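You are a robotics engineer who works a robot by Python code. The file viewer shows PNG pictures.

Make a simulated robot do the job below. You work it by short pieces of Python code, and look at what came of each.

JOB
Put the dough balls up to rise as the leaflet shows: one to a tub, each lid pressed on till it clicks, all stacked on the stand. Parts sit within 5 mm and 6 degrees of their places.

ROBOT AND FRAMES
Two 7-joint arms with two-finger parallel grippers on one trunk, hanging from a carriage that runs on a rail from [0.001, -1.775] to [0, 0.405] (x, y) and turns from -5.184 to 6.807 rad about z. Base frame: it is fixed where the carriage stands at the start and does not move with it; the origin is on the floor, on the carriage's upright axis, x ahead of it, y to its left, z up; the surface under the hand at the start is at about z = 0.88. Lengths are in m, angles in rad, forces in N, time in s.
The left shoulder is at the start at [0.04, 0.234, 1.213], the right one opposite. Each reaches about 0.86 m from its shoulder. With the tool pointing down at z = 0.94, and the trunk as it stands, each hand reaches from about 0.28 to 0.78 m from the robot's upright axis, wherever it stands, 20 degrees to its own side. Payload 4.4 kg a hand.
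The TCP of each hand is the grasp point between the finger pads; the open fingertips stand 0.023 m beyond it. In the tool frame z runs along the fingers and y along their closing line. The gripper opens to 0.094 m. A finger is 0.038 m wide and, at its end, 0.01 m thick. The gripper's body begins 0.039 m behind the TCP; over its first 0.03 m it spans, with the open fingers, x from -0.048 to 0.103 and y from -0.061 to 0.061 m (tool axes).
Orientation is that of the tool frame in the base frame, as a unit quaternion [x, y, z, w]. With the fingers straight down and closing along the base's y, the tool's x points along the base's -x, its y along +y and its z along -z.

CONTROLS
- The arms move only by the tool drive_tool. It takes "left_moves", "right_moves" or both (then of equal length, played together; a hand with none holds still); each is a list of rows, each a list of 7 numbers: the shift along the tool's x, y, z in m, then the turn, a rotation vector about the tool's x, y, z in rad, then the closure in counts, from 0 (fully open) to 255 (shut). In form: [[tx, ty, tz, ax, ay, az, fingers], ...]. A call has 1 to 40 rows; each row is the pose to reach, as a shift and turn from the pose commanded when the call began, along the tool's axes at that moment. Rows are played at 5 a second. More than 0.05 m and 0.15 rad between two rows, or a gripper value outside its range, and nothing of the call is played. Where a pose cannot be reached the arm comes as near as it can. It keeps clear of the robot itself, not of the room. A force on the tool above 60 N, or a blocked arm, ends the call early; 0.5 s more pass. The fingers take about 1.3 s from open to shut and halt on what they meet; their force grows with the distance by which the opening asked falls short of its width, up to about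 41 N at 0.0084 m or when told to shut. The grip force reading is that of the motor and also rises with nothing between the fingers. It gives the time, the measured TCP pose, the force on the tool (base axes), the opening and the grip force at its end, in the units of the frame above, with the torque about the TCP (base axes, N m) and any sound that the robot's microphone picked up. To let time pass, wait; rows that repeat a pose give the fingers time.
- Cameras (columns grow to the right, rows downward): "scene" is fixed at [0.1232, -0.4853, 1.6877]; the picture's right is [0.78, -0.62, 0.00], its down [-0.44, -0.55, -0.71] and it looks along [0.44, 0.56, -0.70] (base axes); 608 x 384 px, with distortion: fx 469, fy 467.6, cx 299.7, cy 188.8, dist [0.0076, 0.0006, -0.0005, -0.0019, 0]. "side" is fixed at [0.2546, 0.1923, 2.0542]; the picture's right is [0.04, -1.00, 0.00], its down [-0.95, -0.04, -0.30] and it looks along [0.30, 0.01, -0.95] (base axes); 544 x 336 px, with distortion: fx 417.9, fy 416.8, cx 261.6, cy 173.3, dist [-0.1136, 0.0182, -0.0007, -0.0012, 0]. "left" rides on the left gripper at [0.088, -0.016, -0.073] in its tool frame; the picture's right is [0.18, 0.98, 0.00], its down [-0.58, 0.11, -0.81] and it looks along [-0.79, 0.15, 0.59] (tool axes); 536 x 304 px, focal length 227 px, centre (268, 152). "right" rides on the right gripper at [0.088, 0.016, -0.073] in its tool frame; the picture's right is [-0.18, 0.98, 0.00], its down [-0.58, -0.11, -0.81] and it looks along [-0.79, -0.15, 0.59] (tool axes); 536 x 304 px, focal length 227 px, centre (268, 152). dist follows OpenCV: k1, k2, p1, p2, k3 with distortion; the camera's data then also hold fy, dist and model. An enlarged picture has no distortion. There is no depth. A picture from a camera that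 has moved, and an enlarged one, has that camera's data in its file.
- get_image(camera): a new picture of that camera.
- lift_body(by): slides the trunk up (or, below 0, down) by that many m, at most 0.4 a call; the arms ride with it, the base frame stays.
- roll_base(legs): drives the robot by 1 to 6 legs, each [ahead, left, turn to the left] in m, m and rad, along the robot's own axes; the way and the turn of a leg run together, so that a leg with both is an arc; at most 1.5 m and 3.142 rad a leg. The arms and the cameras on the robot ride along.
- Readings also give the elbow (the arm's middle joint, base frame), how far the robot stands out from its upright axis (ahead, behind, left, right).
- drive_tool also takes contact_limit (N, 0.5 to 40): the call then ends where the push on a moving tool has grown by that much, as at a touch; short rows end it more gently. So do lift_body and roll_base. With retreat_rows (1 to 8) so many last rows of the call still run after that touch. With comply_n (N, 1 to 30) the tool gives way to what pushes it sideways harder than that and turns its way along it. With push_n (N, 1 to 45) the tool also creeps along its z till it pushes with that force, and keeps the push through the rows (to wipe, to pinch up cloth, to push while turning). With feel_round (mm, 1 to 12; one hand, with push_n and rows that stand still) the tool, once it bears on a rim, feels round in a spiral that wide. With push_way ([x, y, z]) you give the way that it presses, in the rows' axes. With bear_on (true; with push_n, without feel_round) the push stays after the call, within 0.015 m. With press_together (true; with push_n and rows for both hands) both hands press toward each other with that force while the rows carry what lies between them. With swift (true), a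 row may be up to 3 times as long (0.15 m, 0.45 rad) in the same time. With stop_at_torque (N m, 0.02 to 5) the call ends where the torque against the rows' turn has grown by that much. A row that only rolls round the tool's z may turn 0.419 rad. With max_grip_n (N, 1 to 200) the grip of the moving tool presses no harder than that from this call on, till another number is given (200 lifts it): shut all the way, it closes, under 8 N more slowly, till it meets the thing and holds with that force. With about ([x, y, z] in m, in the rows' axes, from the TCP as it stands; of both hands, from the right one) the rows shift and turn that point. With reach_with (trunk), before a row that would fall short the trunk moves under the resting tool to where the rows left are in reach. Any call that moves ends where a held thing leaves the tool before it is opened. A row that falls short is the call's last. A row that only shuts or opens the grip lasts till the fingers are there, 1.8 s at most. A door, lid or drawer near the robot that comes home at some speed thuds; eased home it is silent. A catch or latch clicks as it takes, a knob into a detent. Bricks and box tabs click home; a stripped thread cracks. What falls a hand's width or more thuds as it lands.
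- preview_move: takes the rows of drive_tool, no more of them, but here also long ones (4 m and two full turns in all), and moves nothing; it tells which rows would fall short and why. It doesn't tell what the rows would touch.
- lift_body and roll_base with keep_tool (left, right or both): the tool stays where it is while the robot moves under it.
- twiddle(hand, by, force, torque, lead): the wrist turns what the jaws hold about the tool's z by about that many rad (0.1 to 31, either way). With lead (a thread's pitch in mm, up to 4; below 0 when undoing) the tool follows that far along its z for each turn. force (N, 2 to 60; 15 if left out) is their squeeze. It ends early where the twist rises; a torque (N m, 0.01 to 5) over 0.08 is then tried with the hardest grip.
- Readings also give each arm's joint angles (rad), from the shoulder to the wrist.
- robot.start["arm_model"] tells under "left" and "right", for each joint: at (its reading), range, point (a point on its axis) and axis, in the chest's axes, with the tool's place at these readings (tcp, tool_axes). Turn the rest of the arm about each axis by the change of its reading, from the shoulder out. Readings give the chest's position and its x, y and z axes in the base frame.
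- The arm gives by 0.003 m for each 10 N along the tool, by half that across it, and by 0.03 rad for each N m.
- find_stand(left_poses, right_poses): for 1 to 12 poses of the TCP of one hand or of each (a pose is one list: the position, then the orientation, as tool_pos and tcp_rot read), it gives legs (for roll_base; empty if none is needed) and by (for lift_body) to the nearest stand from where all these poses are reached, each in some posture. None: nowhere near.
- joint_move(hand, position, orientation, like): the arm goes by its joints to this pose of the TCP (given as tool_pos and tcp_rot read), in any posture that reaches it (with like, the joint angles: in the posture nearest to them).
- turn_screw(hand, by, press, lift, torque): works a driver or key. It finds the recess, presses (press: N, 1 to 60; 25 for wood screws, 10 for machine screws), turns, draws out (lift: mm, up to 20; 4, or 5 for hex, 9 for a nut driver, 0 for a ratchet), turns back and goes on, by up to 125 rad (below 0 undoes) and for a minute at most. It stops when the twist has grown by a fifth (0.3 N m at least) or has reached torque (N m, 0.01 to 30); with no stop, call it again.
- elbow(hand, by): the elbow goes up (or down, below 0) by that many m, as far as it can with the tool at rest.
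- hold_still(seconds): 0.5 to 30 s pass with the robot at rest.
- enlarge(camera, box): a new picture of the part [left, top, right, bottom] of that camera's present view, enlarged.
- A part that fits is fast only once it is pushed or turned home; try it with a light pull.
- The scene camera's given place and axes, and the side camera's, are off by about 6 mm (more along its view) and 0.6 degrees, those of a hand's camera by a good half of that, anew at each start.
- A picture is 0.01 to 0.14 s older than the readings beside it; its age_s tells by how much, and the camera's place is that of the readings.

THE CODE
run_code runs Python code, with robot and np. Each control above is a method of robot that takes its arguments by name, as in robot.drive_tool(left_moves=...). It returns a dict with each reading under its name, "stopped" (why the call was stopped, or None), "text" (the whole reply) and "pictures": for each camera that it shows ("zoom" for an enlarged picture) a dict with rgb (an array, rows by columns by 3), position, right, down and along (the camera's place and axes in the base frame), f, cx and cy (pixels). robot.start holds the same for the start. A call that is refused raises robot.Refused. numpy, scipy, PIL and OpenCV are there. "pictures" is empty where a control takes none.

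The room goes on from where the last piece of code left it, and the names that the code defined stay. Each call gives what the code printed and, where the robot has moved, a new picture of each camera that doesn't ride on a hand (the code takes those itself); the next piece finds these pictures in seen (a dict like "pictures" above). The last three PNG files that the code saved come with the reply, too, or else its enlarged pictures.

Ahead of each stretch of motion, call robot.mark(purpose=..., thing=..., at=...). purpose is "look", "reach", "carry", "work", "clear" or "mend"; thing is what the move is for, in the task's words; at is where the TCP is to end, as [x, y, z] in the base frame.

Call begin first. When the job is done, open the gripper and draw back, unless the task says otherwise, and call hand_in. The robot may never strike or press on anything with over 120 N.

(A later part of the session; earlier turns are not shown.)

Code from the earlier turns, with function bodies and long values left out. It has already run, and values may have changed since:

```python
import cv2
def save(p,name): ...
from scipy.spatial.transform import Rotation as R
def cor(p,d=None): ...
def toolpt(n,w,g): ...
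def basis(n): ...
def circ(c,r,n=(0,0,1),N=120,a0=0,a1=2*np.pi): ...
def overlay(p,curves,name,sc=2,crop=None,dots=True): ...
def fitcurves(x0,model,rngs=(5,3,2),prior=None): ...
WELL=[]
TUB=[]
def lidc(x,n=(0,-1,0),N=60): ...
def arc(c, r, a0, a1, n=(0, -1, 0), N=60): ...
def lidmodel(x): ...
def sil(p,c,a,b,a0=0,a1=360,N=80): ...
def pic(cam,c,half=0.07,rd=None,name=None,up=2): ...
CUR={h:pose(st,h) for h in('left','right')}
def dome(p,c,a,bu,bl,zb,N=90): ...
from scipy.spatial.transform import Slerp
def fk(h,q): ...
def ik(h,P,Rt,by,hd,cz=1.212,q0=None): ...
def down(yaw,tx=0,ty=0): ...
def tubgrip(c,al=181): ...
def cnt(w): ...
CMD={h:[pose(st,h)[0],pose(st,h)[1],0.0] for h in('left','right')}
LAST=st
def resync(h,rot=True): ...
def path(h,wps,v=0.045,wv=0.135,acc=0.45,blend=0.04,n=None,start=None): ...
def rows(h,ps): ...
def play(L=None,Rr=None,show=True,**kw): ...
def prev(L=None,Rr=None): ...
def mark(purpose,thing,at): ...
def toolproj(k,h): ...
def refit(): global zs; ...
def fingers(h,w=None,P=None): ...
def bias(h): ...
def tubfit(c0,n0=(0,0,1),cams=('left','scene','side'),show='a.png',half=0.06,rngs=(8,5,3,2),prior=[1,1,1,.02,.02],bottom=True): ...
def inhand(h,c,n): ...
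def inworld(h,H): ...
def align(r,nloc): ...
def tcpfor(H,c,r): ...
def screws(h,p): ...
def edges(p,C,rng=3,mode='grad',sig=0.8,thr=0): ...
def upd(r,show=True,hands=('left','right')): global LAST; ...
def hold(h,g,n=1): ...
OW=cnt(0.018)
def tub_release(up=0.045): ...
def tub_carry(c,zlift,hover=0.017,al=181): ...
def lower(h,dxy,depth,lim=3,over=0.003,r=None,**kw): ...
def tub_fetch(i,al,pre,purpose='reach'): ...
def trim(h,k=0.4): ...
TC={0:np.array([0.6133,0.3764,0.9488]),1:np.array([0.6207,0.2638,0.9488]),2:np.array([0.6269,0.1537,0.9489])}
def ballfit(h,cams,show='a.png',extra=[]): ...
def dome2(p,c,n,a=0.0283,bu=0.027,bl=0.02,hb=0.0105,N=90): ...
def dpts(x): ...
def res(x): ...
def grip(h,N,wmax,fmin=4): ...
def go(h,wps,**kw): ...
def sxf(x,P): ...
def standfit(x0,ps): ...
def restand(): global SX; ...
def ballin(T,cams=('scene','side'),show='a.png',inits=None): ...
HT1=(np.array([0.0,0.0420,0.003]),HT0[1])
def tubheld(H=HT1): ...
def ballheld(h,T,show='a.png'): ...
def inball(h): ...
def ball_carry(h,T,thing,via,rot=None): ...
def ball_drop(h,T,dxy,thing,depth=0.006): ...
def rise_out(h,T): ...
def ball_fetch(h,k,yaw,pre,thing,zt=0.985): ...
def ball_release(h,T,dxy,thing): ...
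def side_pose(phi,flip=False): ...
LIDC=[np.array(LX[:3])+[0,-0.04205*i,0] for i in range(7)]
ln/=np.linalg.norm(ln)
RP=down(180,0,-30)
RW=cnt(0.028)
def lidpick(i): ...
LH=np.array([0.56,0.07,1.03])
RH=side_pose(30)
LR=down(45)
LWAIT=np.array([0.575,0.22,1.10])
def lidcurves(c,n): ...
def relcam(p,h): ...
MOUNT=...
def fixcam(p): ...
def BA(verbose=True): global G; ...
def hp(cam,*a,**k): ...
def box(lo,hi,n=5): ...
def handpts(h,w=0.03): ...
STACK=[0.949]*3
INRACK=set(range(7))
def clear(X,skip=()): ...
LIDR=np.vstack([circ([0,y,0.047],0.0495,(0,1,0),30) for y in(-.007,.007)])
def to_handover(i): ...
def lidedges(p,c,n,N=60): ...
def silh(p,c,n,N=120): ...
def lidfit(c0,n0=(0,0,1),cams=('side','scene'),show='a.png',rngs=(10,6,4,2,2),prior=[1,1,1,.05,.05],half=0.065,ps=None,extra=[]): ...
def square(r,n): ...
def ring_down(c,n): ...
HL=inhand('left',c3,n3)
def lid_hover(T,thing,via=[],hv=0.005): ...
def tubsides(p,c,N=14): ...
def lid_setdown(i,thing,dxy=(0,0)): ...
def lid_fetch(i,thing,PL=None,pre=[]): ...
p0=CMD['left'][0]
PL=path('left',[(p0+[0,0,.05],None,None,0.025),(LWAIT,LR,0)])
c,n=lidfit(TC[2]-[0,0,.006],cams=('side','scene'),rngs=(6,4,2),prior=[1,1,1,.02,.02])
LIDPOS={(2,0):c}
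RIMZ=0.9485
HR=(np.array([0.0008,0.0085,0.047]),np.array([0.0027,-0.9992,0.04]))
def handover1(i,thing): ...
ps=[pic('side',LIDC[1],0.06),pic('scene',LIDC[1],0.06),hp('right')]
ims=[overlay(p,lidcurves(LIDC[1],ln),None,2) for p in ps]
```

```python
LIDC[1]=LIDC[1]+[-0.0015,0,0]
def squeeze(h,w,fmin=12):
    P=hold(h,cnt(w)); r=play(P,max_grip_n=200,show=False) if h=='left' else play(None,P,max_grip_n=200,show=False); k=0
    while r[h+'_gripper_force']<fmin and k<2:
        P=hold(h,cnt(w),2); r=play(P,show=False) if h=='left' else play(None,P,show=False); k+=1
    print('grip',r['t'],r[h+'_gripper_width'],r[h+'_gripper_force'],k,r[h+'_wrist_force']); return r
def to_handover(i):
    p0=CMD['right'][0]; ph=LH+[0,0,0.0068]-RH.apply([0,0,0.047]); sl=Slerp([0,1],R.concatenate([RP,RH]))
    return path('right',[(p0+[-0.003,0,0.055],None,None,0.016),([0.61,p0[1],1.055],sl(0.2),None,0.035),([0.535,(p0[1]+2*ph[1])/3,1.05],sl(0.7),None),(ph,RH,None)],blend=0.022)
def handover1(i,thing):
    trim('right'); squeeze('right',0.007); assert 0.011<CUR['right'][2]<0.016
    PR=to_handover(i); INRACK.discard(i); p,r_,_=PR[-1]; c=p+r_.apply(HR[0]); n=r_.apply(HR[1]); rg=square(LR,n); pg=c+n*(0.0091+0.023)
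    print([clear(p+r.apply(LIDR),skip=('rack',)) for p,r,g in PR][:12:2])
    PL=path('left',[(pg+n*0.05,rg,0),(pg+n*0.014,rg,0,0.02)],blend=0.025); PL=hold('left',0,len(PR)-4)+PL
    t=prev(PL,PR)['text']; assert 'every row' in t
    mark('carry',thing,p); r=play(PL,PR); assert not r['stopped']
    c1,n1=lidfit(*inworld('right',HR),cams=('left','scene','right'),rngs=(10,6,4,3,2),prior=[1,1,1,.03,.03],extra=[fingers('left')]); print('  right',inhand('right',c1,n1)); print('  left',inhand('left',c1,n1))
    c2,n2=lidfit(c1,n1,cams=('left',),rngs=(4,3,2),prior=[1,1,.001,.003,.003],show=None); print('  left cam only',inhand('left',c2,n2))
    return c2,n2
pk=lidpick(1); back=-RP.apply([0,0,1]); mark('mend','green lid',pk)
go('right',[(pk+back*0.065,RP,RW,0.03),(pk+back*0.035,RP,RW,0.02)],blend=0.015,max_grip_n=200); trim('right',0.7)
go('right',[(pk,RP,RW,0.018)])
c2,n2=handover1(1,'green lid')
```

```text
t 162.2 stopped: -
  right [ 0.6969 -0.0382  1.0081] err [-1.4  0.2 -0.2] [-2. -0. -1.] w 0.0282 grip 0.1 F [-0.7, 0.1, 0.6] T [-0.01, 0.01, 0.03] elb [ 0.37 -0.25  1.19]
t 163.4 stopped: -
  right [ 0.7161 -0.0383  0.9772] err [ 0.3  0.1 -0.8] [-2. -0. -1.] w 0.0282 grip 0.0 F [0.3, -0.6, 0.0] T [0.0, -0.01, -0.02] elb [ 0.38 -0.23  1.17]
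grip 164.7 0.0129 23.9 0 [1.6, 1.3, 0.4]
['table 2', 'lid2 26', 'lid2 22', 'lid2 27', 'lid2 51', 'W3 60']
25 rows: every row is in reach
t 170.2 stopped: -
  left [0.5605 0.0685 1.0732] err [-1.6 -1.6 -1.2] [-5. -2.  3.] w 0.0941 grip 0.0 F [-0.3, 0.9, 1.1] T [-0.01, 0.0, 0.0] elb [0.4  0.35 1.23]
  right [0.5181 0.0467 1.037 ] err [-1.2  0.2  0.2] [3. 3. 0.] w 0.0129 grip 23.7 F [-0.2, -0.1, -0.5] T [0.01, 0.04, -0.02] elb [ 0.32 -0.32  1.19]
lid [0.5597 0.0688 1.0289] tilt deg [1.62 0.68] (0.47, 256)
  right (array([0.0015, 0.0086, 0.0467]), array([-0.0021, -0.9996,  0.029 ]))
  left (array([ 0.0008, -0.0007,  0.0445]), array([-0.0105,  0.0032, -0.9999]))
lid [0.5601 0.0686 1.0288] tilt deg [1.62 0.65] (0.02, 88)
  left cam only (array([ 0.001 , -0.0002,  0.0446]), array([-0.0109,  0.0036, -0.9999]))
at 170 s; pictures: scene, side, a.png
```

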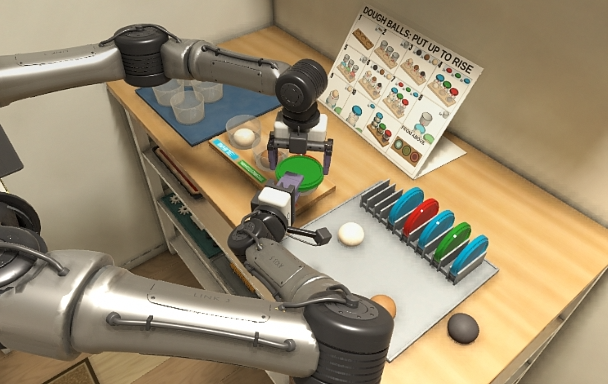

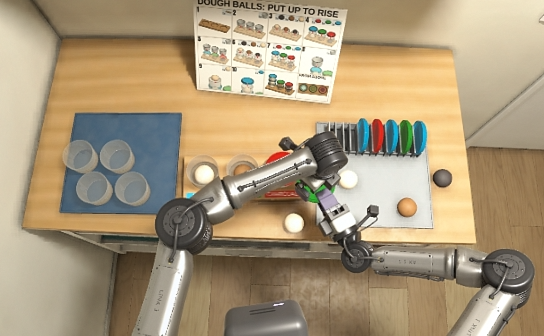

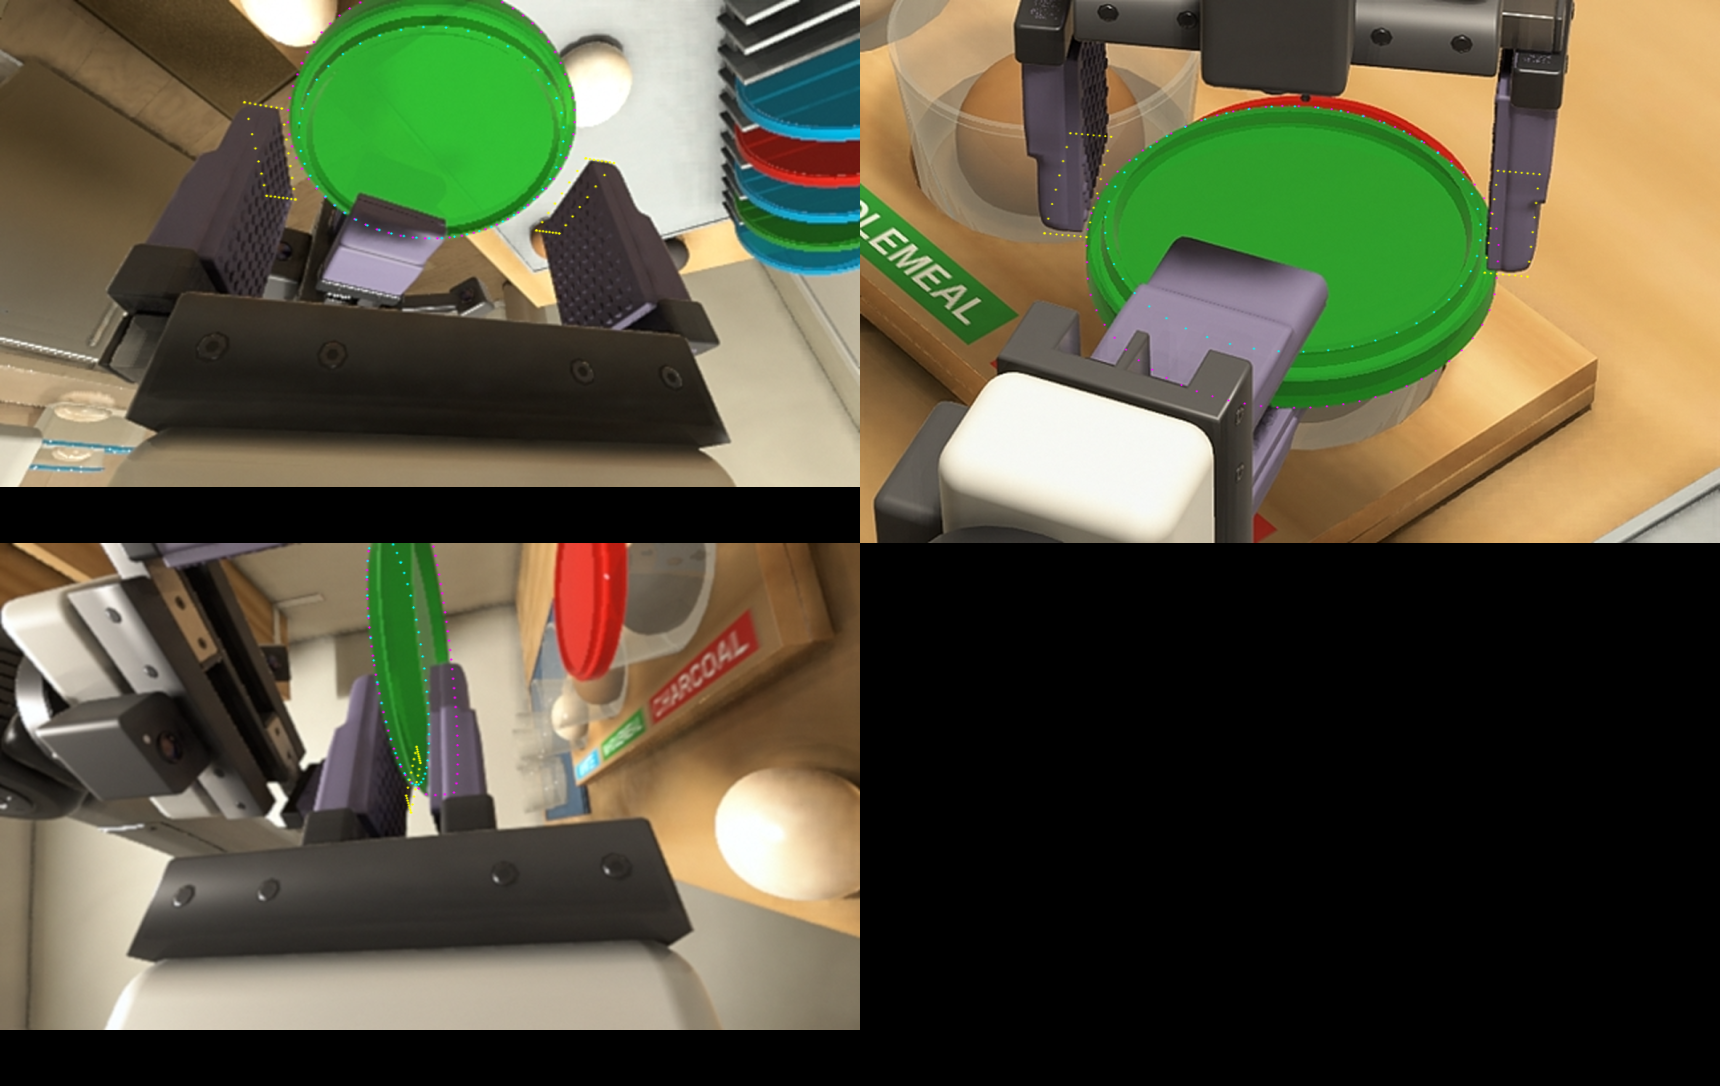

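```python
def handover2(c2,n2,thing):
    global HL
    mark('reach',thing,CMD['left'][0]-[0,0,.013]); r=ring_down(c2,n2)
    c3,n3=lidfit(c2,n2,cams=('left',),rngs=(4,3,2),prior=[1,1,.001,.003,.003],show=None); H=inhand('left',c3,n3); print('  before grip',H)
    assert H[0][2]<0.0338 and abs(H[0][1])<0.002
    squeeze('left',0.0805); assert 0.085<CUR['left'][2]<0.091
    mark('clear',thing,CMD['right'][0]-CMD['right'][1].apply([0,0,0.05])); play(None,hold('right',RW),show=False)
    c3,n3=lidfit(c3,n3,cams=('left','scene'),rngs=(4,3,2),prior=[1,1,1,.01,.01],show=None); HL=inhand('left',c3,n3); print('  held',HL,CUR['left'][2],CUR['right'][2])
    assert HL[0][2]<0.0345 and CUR['left'][2]>0.085
    HL=(HL[0],np.array([0,0,-1.]) if np.abs(HL[1][:2]).max()<0.015 else HL[1])
def lid_carry(T,thing,via=[],hv=0.0055):
    p0,r0,_=CMD['right']; PR=path('right',[(p0-r0.apply([0,0,0.05]),None,None,0.025)])
    pp,rp=tcpfor(HL,np.array(T),LR); PL=hold('left',CMD['left'][2],3)+path('left',via+[(pp+[0,0,0.025],rp,None,0.03),(pp+[0,0,hv],rp,None,0.012)],blend=0.022)
    LD=circ([0,0,0.033],0.0495,N=30); print([clear(p+r.apply(LD)) for p,r,g in PL][3:])
    mark('carry',thing,pp-[0,0,.0065]); r=play(PL,PR); assert not r['stopped']
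    c,n=lidfit(*inworld('left',HL),cams=('left','scene','side'),rngs=(5,3,2),prior=[1,1,1,.01,.01],extra=[circ(T,.046,N=50)]); print(inhand('left',c,n),'lid-tub mm',((c-T)*1000).round(1))
    return c,n
handover2(c2,n2,'green lid'); trim('left')
c,n=lid_carry(TC[1],'green lid',via=[([0.575,0.18,1.025],None,None,0.03)])
```

```text
t 171.7 stopped: -
  left [0.5608 0.0696 1.0607] err [-1.4 -1.1 -0.3] [-5. -2.  1.] w 0.0941 grip 0.0 F [0.0, 0.3, 1.7] T [-0.02, -0.07, -0.02] elb [0.4  0.36 1.22]
lid [0.5594 0.0687 1.028 ] tilt deg [1.58 0.7 ] (0.26, 108)
  before grip (array([-0.0003,  0.0003,  0.0329]), array([-0.0111,  0.0018, -0.9999]))
grip 172.4 0.0893 38.3 0 [0.6, -0.2, 0.6]
lid [0.5591 0.0688 1.0277] tilt deg [1.77 1.16] (0.25, 186)
  held (array([-0.0004, -0.0001,  0.033 ]), array([-0.0031, -0.0014, -1.    ])) 0.0893 0.0276
['stack2 67', 'stack2 61', 'stack2 52', 'stack2 43', 'stack2 35', 'stack2 29', 'stack2 24', 'stack2 19', 'stack2 14', 'stack1 8', 'stack1 5']
t 176.3 stopped: -
  left [0.619  0.2613 0.9865] err [-1.3 -0.3 -0.7] [-3.  1.  0.] w 0.0893 grip 37.9 F [0.0, 0.1, -0.7] T [0.0, -0.03, -0.01] elb [0.39 0.49 1.18]
  right [0.476  0.0196 1.0371] err [ 0.  -1.9  0.3] [-2.  1.  2.] w 0.0276 grip 0.0 F [0.0, -0.4, 0.0] T [0.0, -0.04, 0.0] elb [ 0.29 -0.34  1.19]
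lid [0.6183 0.2609 0.9529] tilt deg [0.15 0.1 ] (0.25, 286)
(array([-0.0005,  0.0001,  0.0334]), array([-0.0012,  0.0022, -1.    ])) lid-tub mm [-1.7 -0.6  4.2]
at 176 s; pictures: scene, side, a.png
```

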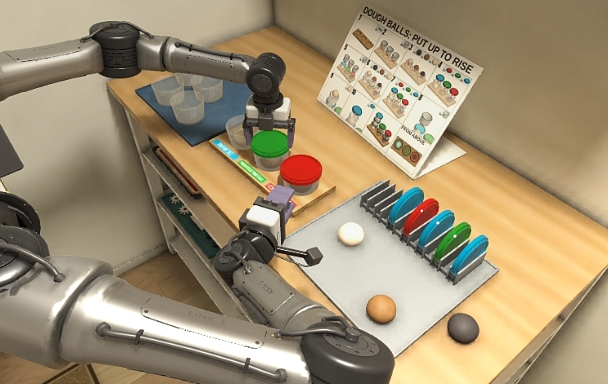

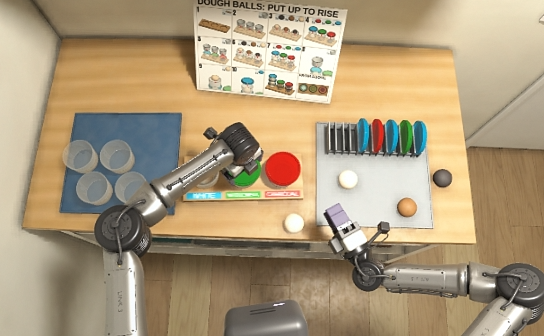

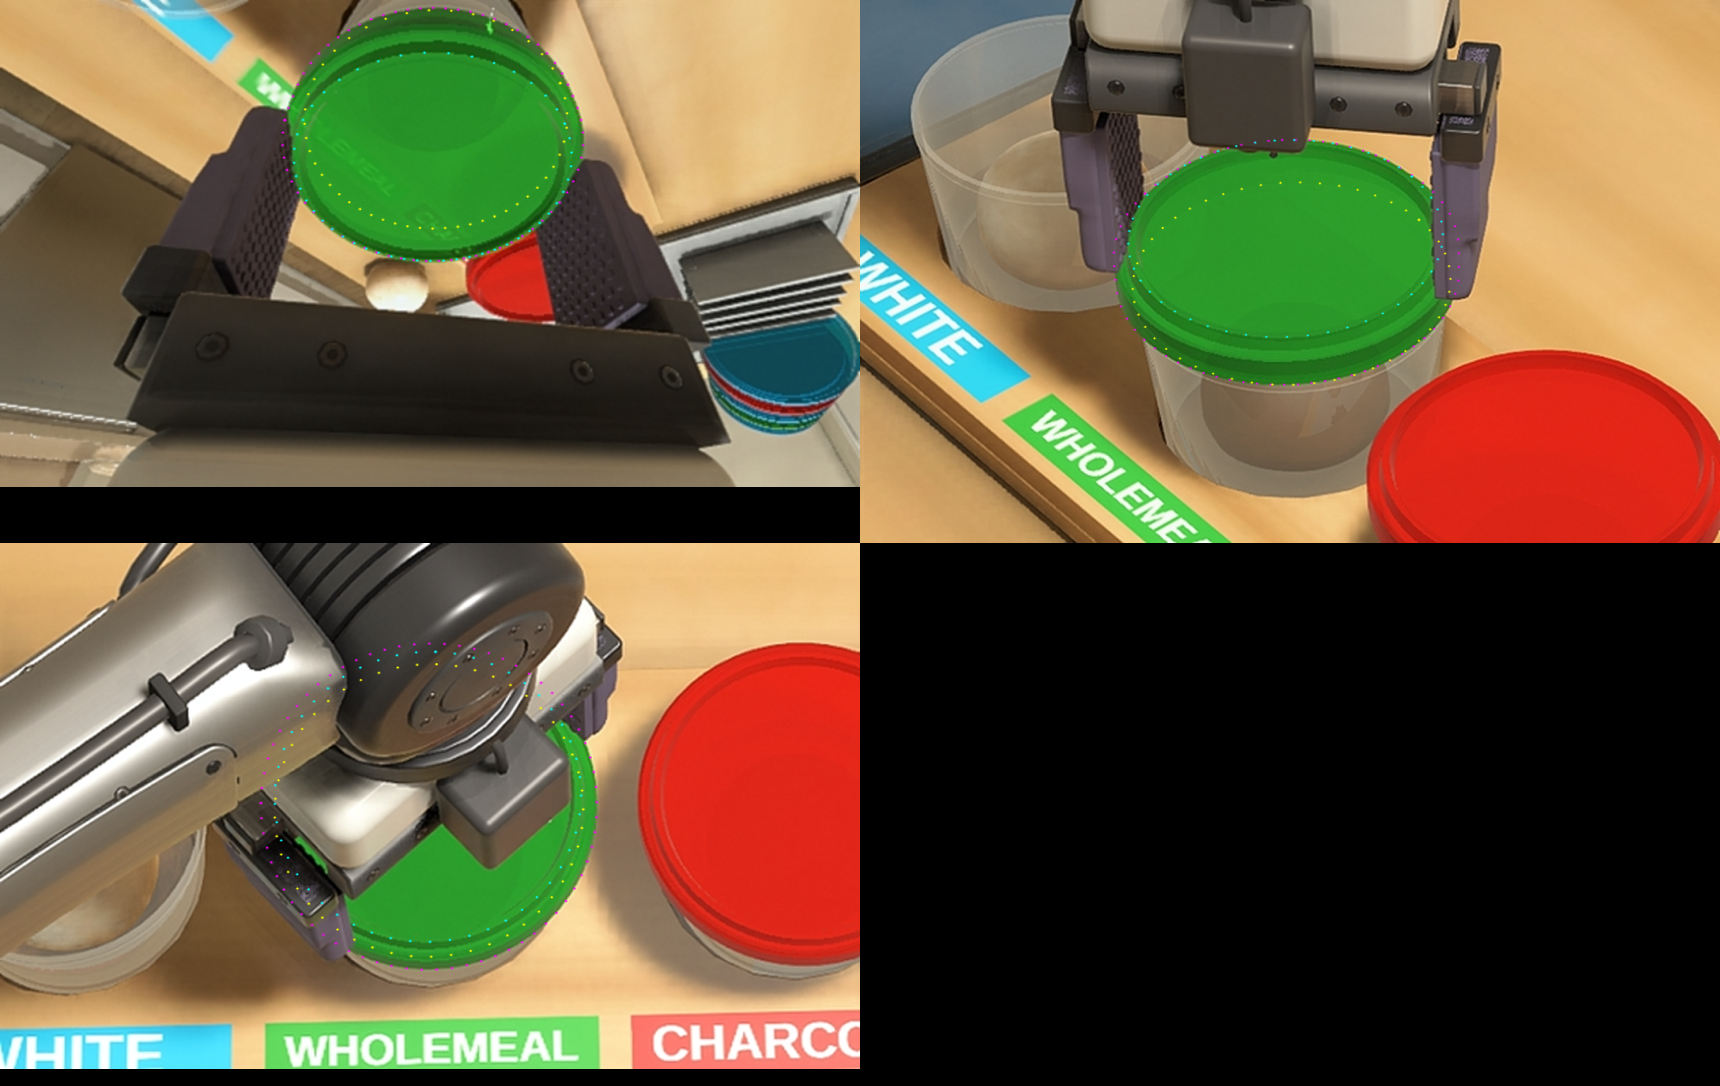

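```python
def lid_press(T,c,thing):
    trim('left'); p0,r0,_=CMD['left']; g=CMD['left'][2]; d=np.r_[(T-c)[:2]*0.9,0]; h=c[2]-T[2]; z0=CUR['left'][0][2]; mark('work',thing,p0+d-[0,0,h+0.0065])
    P=[(p0+d-[0,0,k],r0,g) for k in np.r_[0.0005,np.linspace(0.003,h+0.0065,4),h+0.009,h+0.0115,h+0.0135]]
    r=play(P,contact_limit=20); zc=CUR['left'][0][2]
    if r['stopped']: CMD['left'][0]=np.r_[(p0+d)[:2],zc-0.003]
    c1,n1=lidfit(np.r_[T[:2],T[2]-0.0062],cams=('left','scene','side'),rngs=(6,4,2),prior=[1,1,1,.02,.02],show=None); print('  went down',round(z0-zc,4),'lid-tub mm',((c1-T)*1000).round(1))
    return 'snap' in r['text'] or 'click' in r['text'],c1,zc
def lid_pull(T,zc):
    p0,r0,g=CMD['left']; S0=pic('scene',T-[0,0,.022],0.045); pu=np.r_[p0[:2],zc+0.003]
    r=play([((p0+pu)/2,r0,g),(pu,r0,g),(pu,r0,g)]); S1=pic('scene',T-[0,0,.022],0.045)
    save(cv2.resize(np.hstack([S0['rgb'][90:,150:460],S1['rgb'][90:,150:460]]),None,fx=2.3,fy=2.3,interpolation=cv2.INTER_CUBIC),'a.png')
ok,c1,zc=lid_press(TC[1],c,'green lid'); print(ok)
if ok: lid_pull(TC[1],zc)
```

```text
t 178.2 stopped: - heard: snap
  left [0.6212 0.2622 0.974 ] err [0.1 0.1 4.9] [-4.  5.  0.] w 0.0893 grip 38.4 F [-4.9, 0.7, 12.5] T [0.06, 0.21, -0.02] elb [0.39 0.49 1.18]
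lid [0.6209 0.2615 0.9419] tilt deg [0.27 0.11] (0.25, 281)
  went down 0.0123 lid-tub mm [ 0.9  0.  -6.8]
True
t 179.1 stopped: -
  left [0.6203 0.261  0.976 ] err [-0.8 -1.1 -1. ] [-3.  1.  0.] w 0.0893 grip 38.6 F [-0.2, 0.3, -0.2] T [0.0, -0.03, -0.04] elb [0.39 0.49 1.18]
at 179 s; pictures: scene, side, a.png
```

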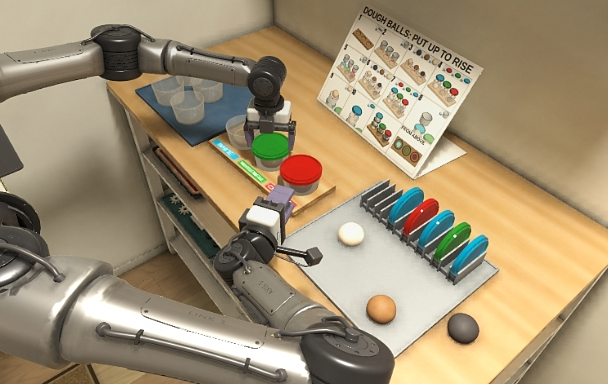

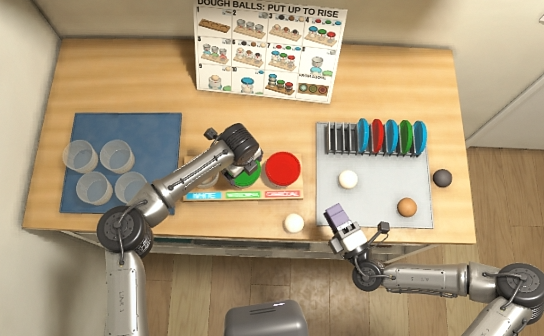

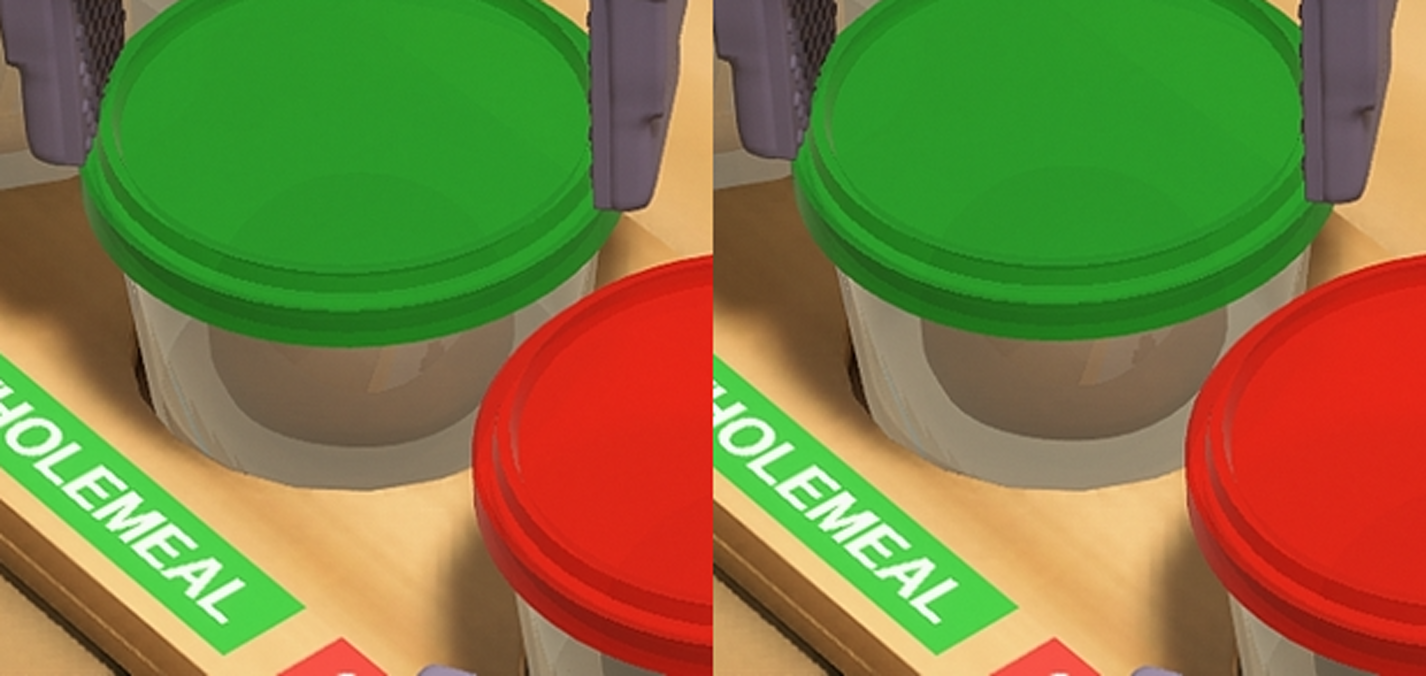

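```python
def lid_setdown(thing,zc,dxy=(0,0)):
    p0,r0,g=CMD['left']; dz=max(CUR['left'][0][2]-zc,0.002)+0.0007; p1=p0+[dxy[0],dxy[1],-dz]; mark('work',thing,p1)
    play([((p0+p1)/2,r0,g),(p1,r0,g)],show=False); print('down',CUR['left'][0],LAST['left_wrist_force'])
    mark('clear',thing,p1+[0,0,.04]); play(hold('left',0),show=False,max_grip_n=200); print('open',CUR['left'][2]); assert CUR['left'][2]>0.092
lid_setdown('green lid',zc,(-0.0003,0.0008))
STACK[1]=0.957; trim('right')
p0=CMD['left'][0]; PL=path('left',[(p0+[0,0,.05],None,None,0.025),(LWAIT,LR,0)])
lid_fetch(2,'blue lid',PL)
c,n=lidfit(TC[1]-[0,0,.0065],cams=('left','scene'),rngs=(6,4,2),prior=[1,1,1,.02,.02],show=None); LIDPOS[(1,0)]=c
TC[0],n=tubfit(np.r_[TC[0][:2],RIMZ],cams=('scene','side'),rngs=(4,2,2),bottom=False,show=None,prior=[1,1,.0002,.001,.001])
c2,n2=handover1(2,'blue lid')
```

```text
down [0.6204 0.2624 0.9756] [0.5, -0.4, 2.8]
open 0.094
['table 87', 'table 90', 'table 97', 'table 96', 'W3 96', 'W3 94', 'W3 93', 'lid3 84', 'lid3 59', 'lid3 8', 'lid3 5']
22 rows: every row is in reach
t 185.5 stopped: -
  left [0.5743 0.22   1.0998] err [-0.7  0.  -0.2] [-3.  1.  0.] w 0.094 grip 0.1 F [-0.5, -0.5, 0.1] T [0.02, -0.01, -0.05] elb [0.4  0.49 1.24]
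  right [ 0.7172 -0.0805  0.9772] err [-0.1 -0.  -0.8] [-2.  2. -1.] w 0.0276 grip 0.0 F [-0.1, 0.5, 0.2] T [0.01, 0.01, 0.01] elb [ 0.37 -0.25  1.19]
lid [0.621  0.2628 0.9409] tilt deg [0.04 0.09] (0.01, 125)
tub rim [0.6144 0.3743 0.9479] tilt deg [0.01 0.02] foot [0.6144 0.3743 0.8904] (0.23, 144)
grip 186.9 0.0127 24.3 0 [0.5, 1.2, -0.5]
['table 2', 'lid3 26', 'lid3 22', 'lid3 27', 'W3 53', 'W3 60']
25 rows: every row is in reach
t 192.4 stopped: -
  left [0.561  0.0701 1.0733] err [-1.1 -0.  -1.1] [-1. -2.  1.] w 0.094 grip 0.0 F [0.4, 0.5, 0.4] T [-0.01, 0.0, 0.01] elb [0.4  0.36 1.23]
  right [0.5182 0.0467 1.0365] err [-1.1  0.2 -0.3] [1. 1. 3.] w 0.0127 grip 24.4 F [-0.8, 0.1, -0.5] T [-0.01, 0.03, -0.02] elb [ 0.32 -0.32  1.19]
lid [0.559  0.0702 1.0282] tilt deg [1.61 0.7 ] (0.31, 271)
  right (array([0.0007, 0.0082, 0.0462]), array([ 0.0026, -0.9996,  0.0297]))
  left (array([ 0.0003, -0.0014,  0.0456]), array([-0.0076, -0.0006, -1.    ]))
lid [0.5589 0.07   1.0277] tilt deg [1.62 0.71] (0.22, 91)
  left cam only (array([ 0.    , -0.0014,  0.0461]), array([-0.0074, -0.0004, -1.    ]))
at 192 s; pictures: scene, side, b.png, a.png
```

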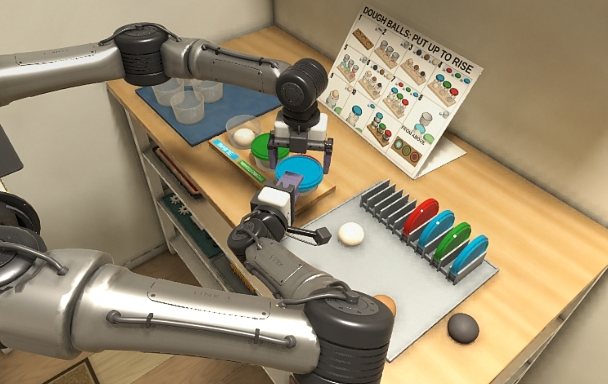

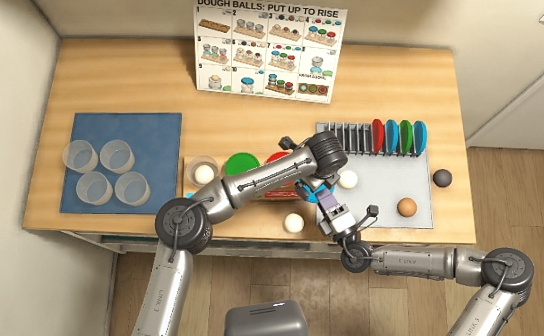

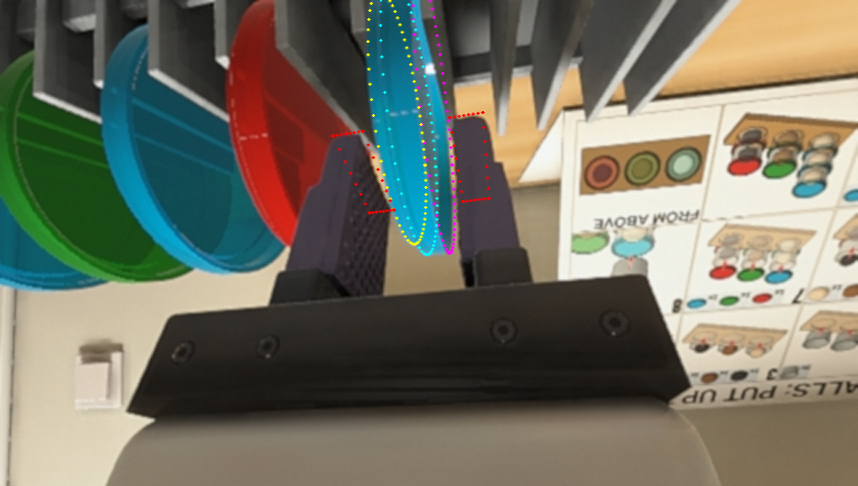

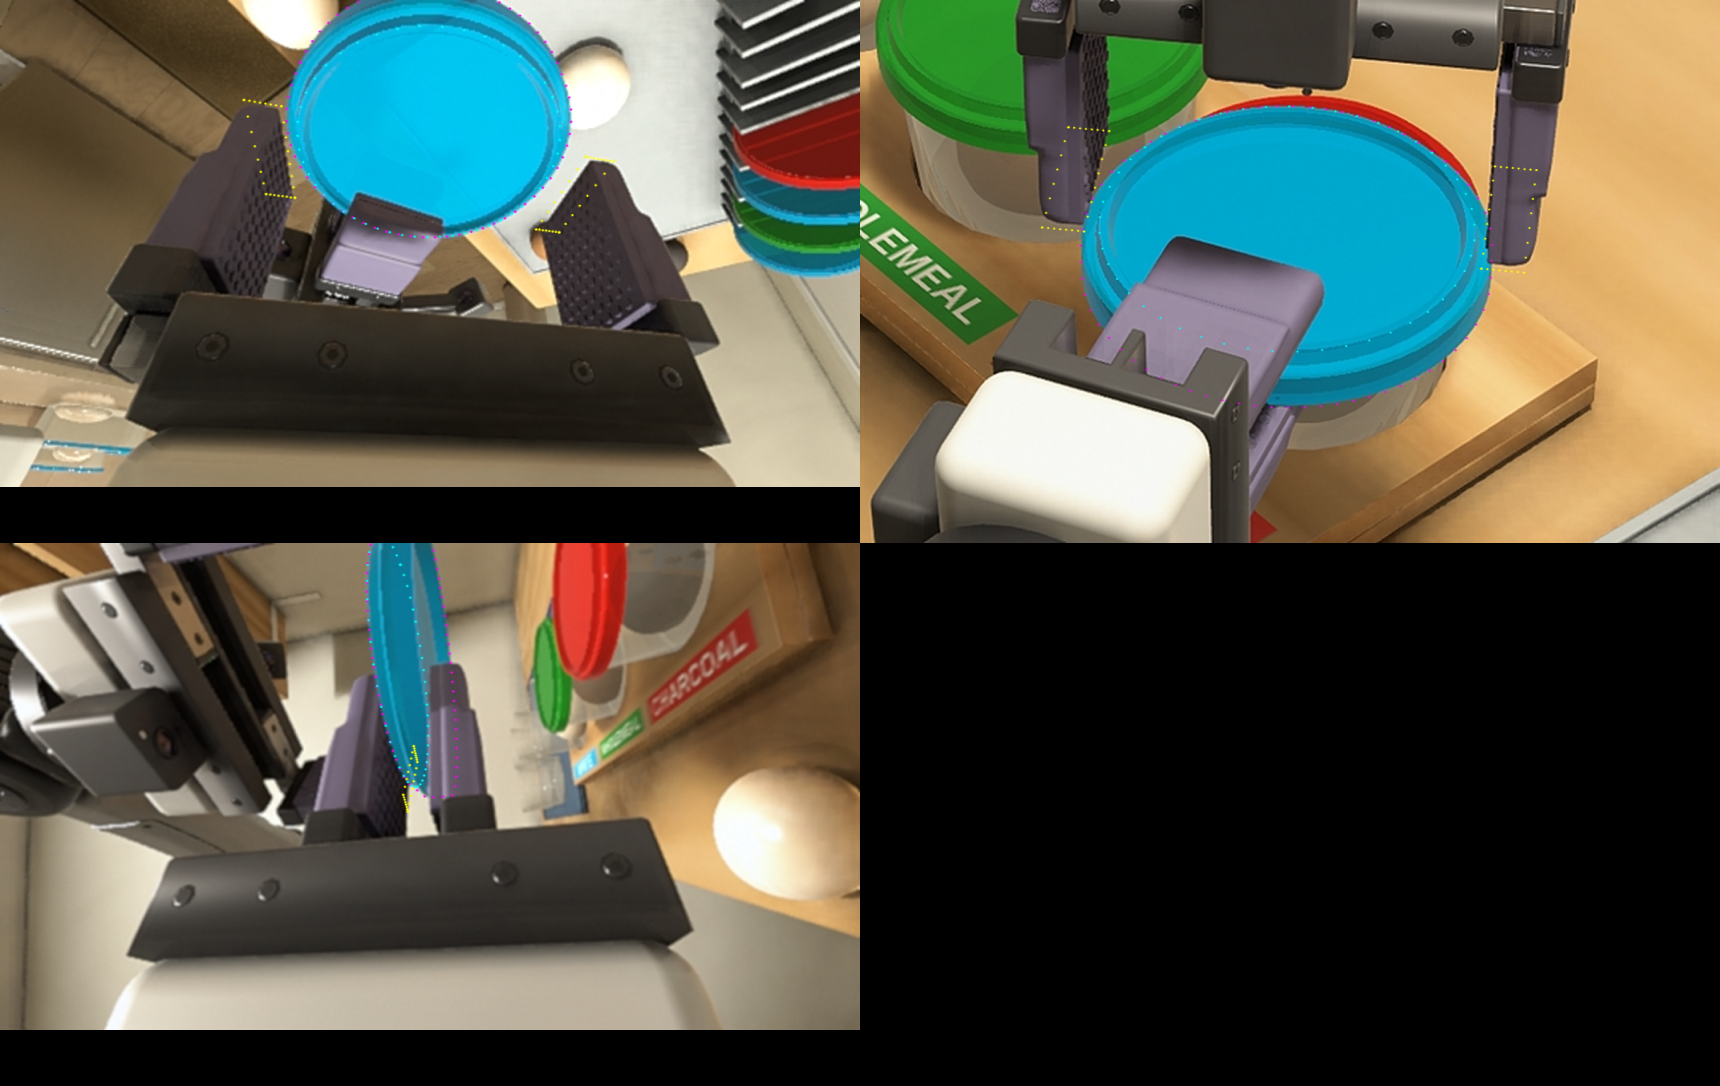

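```python
c,n=lidfit(LIDPOS[(1,0)],cams=('side','scene'),rngs=(5,3,2),prior=[1,1,1,.01,.01],show=None); LIDPOS[(1,0)]=c
TC[0],n=tubfit(np.r_[TC[0][:2],RIMZ],cams=('scene','side'),rngs=(4,2,2),bottom=False,show=None,prior=[1,1,.0004,.001,.001])
handover2(c2,n2,'blue lid'); trim('left')
c,n=lid_carry(TC[0],'blue lid',via=[([0.575,0.27,1.025],None,None,0.035)])
```

```text
lid [0.6203 0.2616 0.9421] tilt deg [-0.03  0.21] (0.04, 173)
tub rim [0.6142 0.3736 0.9484] tilt deg [0.01 0.03] foot [0.6142 0.3736 0.8909] (0.25, 205)
t 193.7 stopped: -
  left [0.5609 0.0706 1.0611] err [ 0.3 -0.3  1.5] [-1. -2.  1.] w 0.094 grip 0.0 F [0.2, 0.5, 1.1] T [0.0, 0.05, 0.05] elb [0.4  0.36 1.22]
lid [0.5589 0.0703 1.0284] tilt deg [1.66 0.72] (0.23, 104)
  before grip (array([ 0.0001, -0.0004,  0.0324]), array([-0.0065,  0.0001, -1.    ]))
grip 194.8 0.0874 32.1 0 [0.6, 0.7, 1.8]
lid [0.5588 0.0707 1.0264] tilt deg [3.25 0.86] (0.3, 172)
  held (array([-0.0002, -0.    ,  0.0328]), array([ 0.0097,  0.0175, -0.9998])) 0.0874 0.0279
['stack2 66', 'stack2 63', 'stack2 57', 'stack2 52', 'stack1 46', 'stack1 40', 'stack1 35', 'stack1 30', 'stack1 27', 'stack1 23', 'stack1 19', 'stack0 13', 'stack0 6', 'stack0 4']
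t 199.6 stopped: -
  left [0.6129 0.3734 0.9864] err [-0.8 -0.5 -0.4] [-2.  5. -3.] w 0.0874 grip 32.7 F [0.3, 0.4, -0.4] T [-0.01, 0.02, 0.02] elb [0.36 0.58 1.19]
  right [0.4759 0.0215 1.0371] err [-0.1 -0.   0.3] [1. 2. 2.] w 0.0279 grip 0.0 F [0.7, -0.3, -0.3] T [-0.04, 0.04, -0.02] elb [ 0.29 -0.34  1.19]
lid [0.6139 0.3731 0.9528] tilt deg [-0.17  1.09] (0.43, 288)
(array([-0.0002,  0.0005,  0.0332]), array([ 0.0166,  0.    , -0.9999])) lid-tub mm [-0.3 -0.5  4.4]
at 200 s; pictures: scene, side, a.png
```

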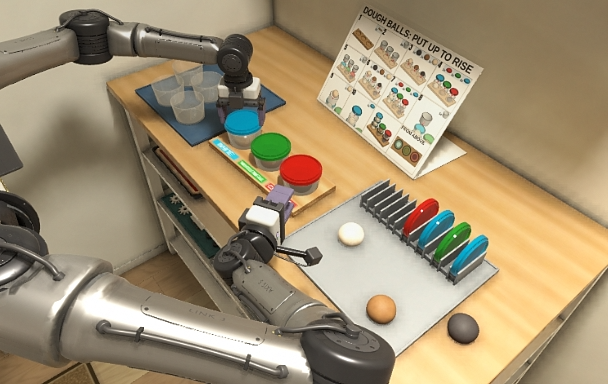

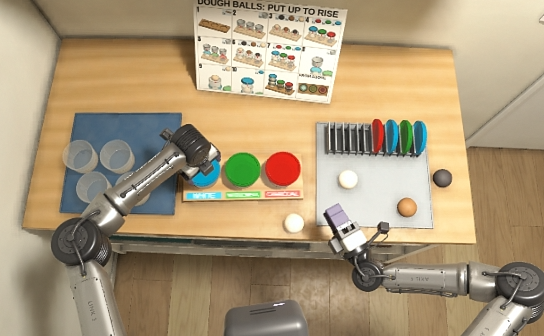

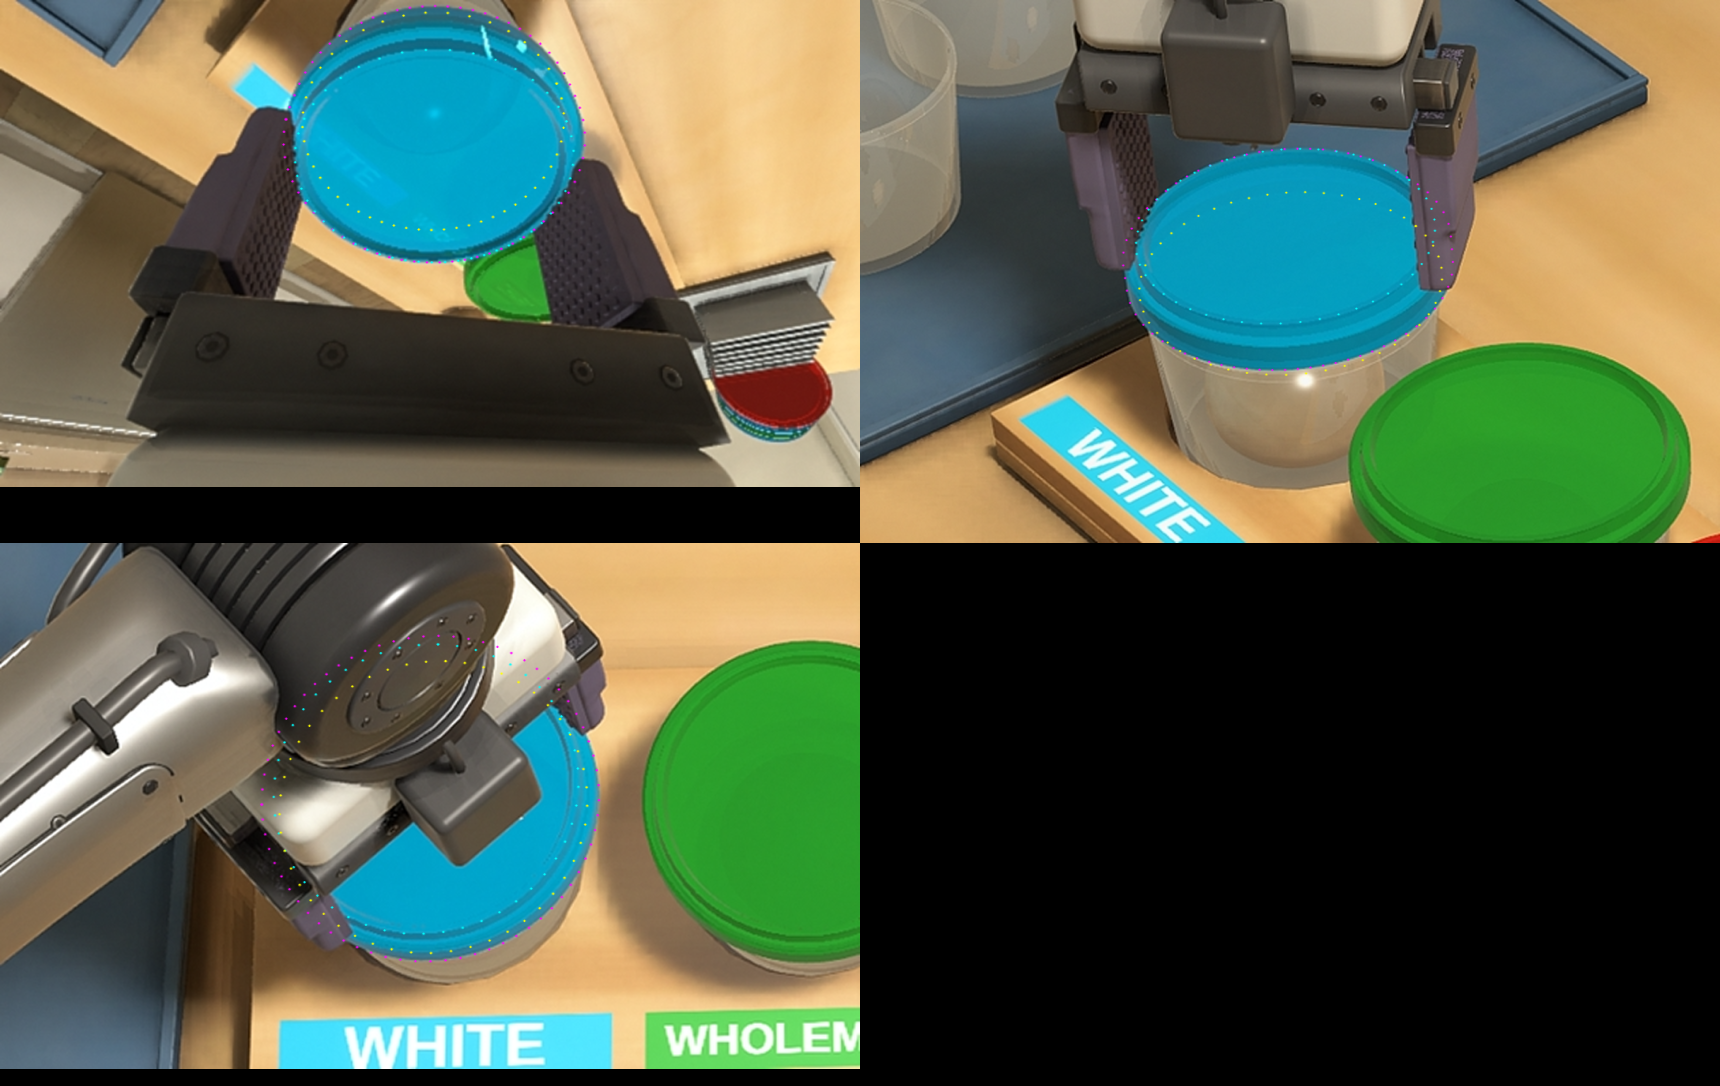

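```python
ok,c1,zc=lid_press(TC[0],c,'blue lid'); print(ok,c1,zc)
if ok: lid_pull(TC[0],zc)
```

```text
t 201.4 stopped: - heard: snap
  left [0.6147 0.3746 0.9753] err [1.  0.2 6.7] [ 7.  5. -1.] w 0.0874 grip 32.8 F [-4.2, 0.4, 12.5] T [0.37, 0.3, 0.07] elb [0.36 0.58 1.18]
lid [0.6148 0.3741 0.9418] tilt deg [-0.28  0.67] (0.25, 297)
  went down 0.0107 lid-tub mm [ 0.6  0.5 -6.7]
True [0.6148 0.3741 0.9418] 0.9753
t 203.1 stopped: -
  left [0.6138 0.3746 0.9784] err [0.1 0.2 0.1] [ 2.  1. -3.] w 0.0874 grip 32.8 F [0.1, 1.4, -0.9] T [0.21, 0.01, 0.0] elb [0.36 0.58 1.18]
at 203 s; pictures: scene, side, a.png
```

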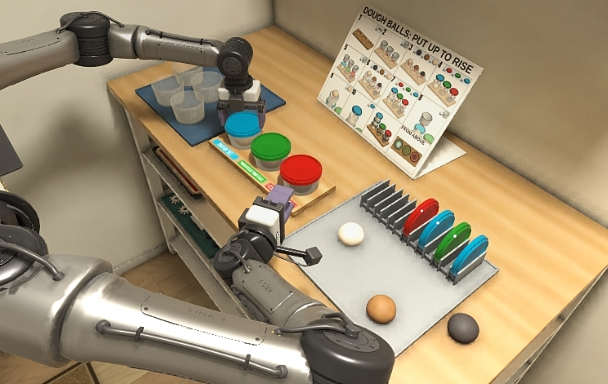

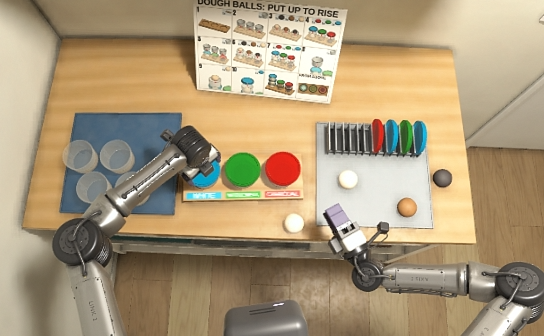

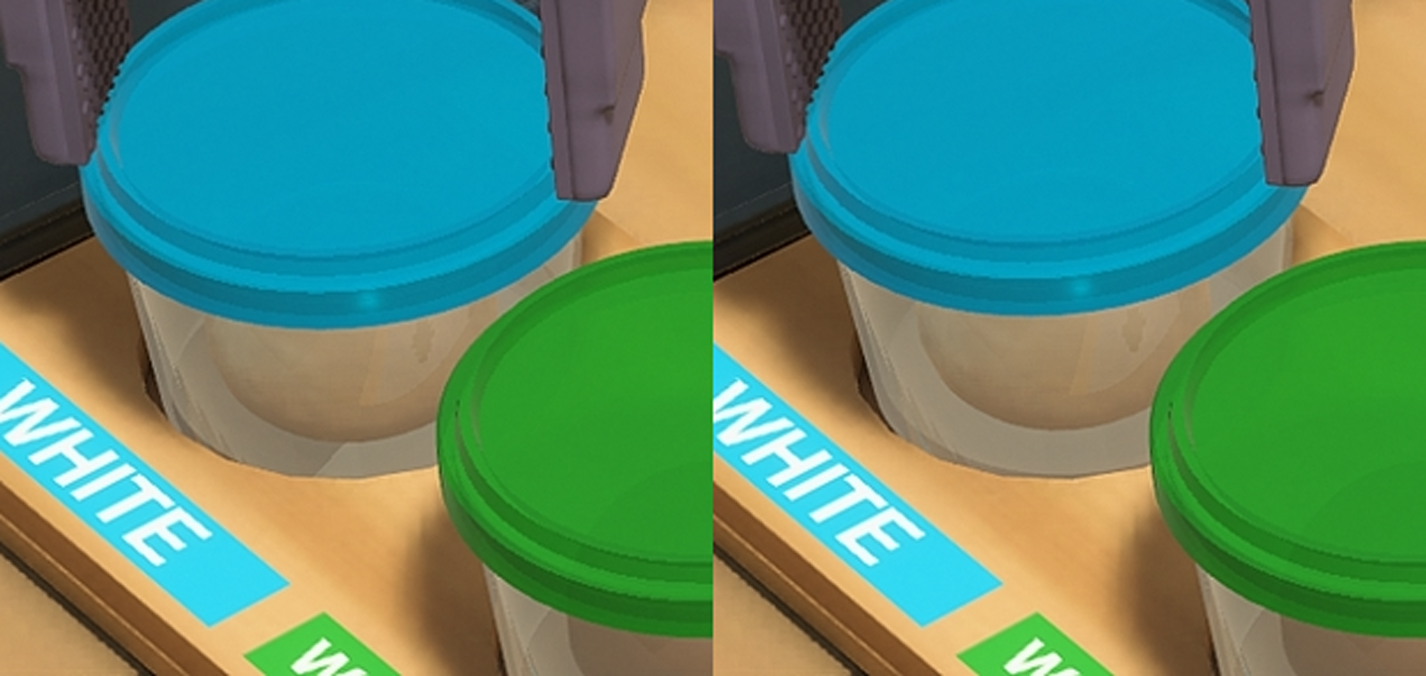

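```python
lid_setdown('blue lid',zc,(0,0.0003)); STACK[0]=0.957
c,n=lidfit(np.r_[TC[0][:2],0.942],cams=('left','scene','side'),rngs=(5,3,2),prior=[1,1,1,.02,.02]); LIDPOS[(0,0)]=c
print(TUB,LIDPOS,WELL)
print(HT1,OW)
```

```text
down [0.6143 0.3738 0.9756] [0.0, 1.3, 1.2]
open 0.0938
lid [0.612  0.3751 0.942 ] tilt deg [-0.54  0.34] (0.27, 309)
[array([0.5566, 0.5706, 0.9451, 0.0448]), array([0.5537, 0.6829, 0.9448, 0.0449]), array([0.6523, 0.6294, 0.9448, 0.0448]), array([0.6496, 0.7417, 0.9444, 0.0449]), array([0.7507, 0.5755, 0.9461, 0.0449]), array([0.7477, 0.6876, 0.946 , 0.0449]), array([0.7741, 0.2744, 0.9387, 0.0449])] {(2, 0): array([0.6266, 0.1498, 0.942 ]), (1, 0): array([0.6203, 0.2616, 0.9421]), (0, 0): array([0.612 , 0.3751, 0.942 ])} [array([0.6139, 0.3749, 0.0421]), array([0.6206, 0.263 , 0.0421]), array([0.6273, 0.1511, 0.0421])]
(array([0.   , 0.042, 0.003]), array([ 0.    ,  0.108 , -0.9942])) 206.17021276595747
at 205 s; pictures: scene, side, a.png
```

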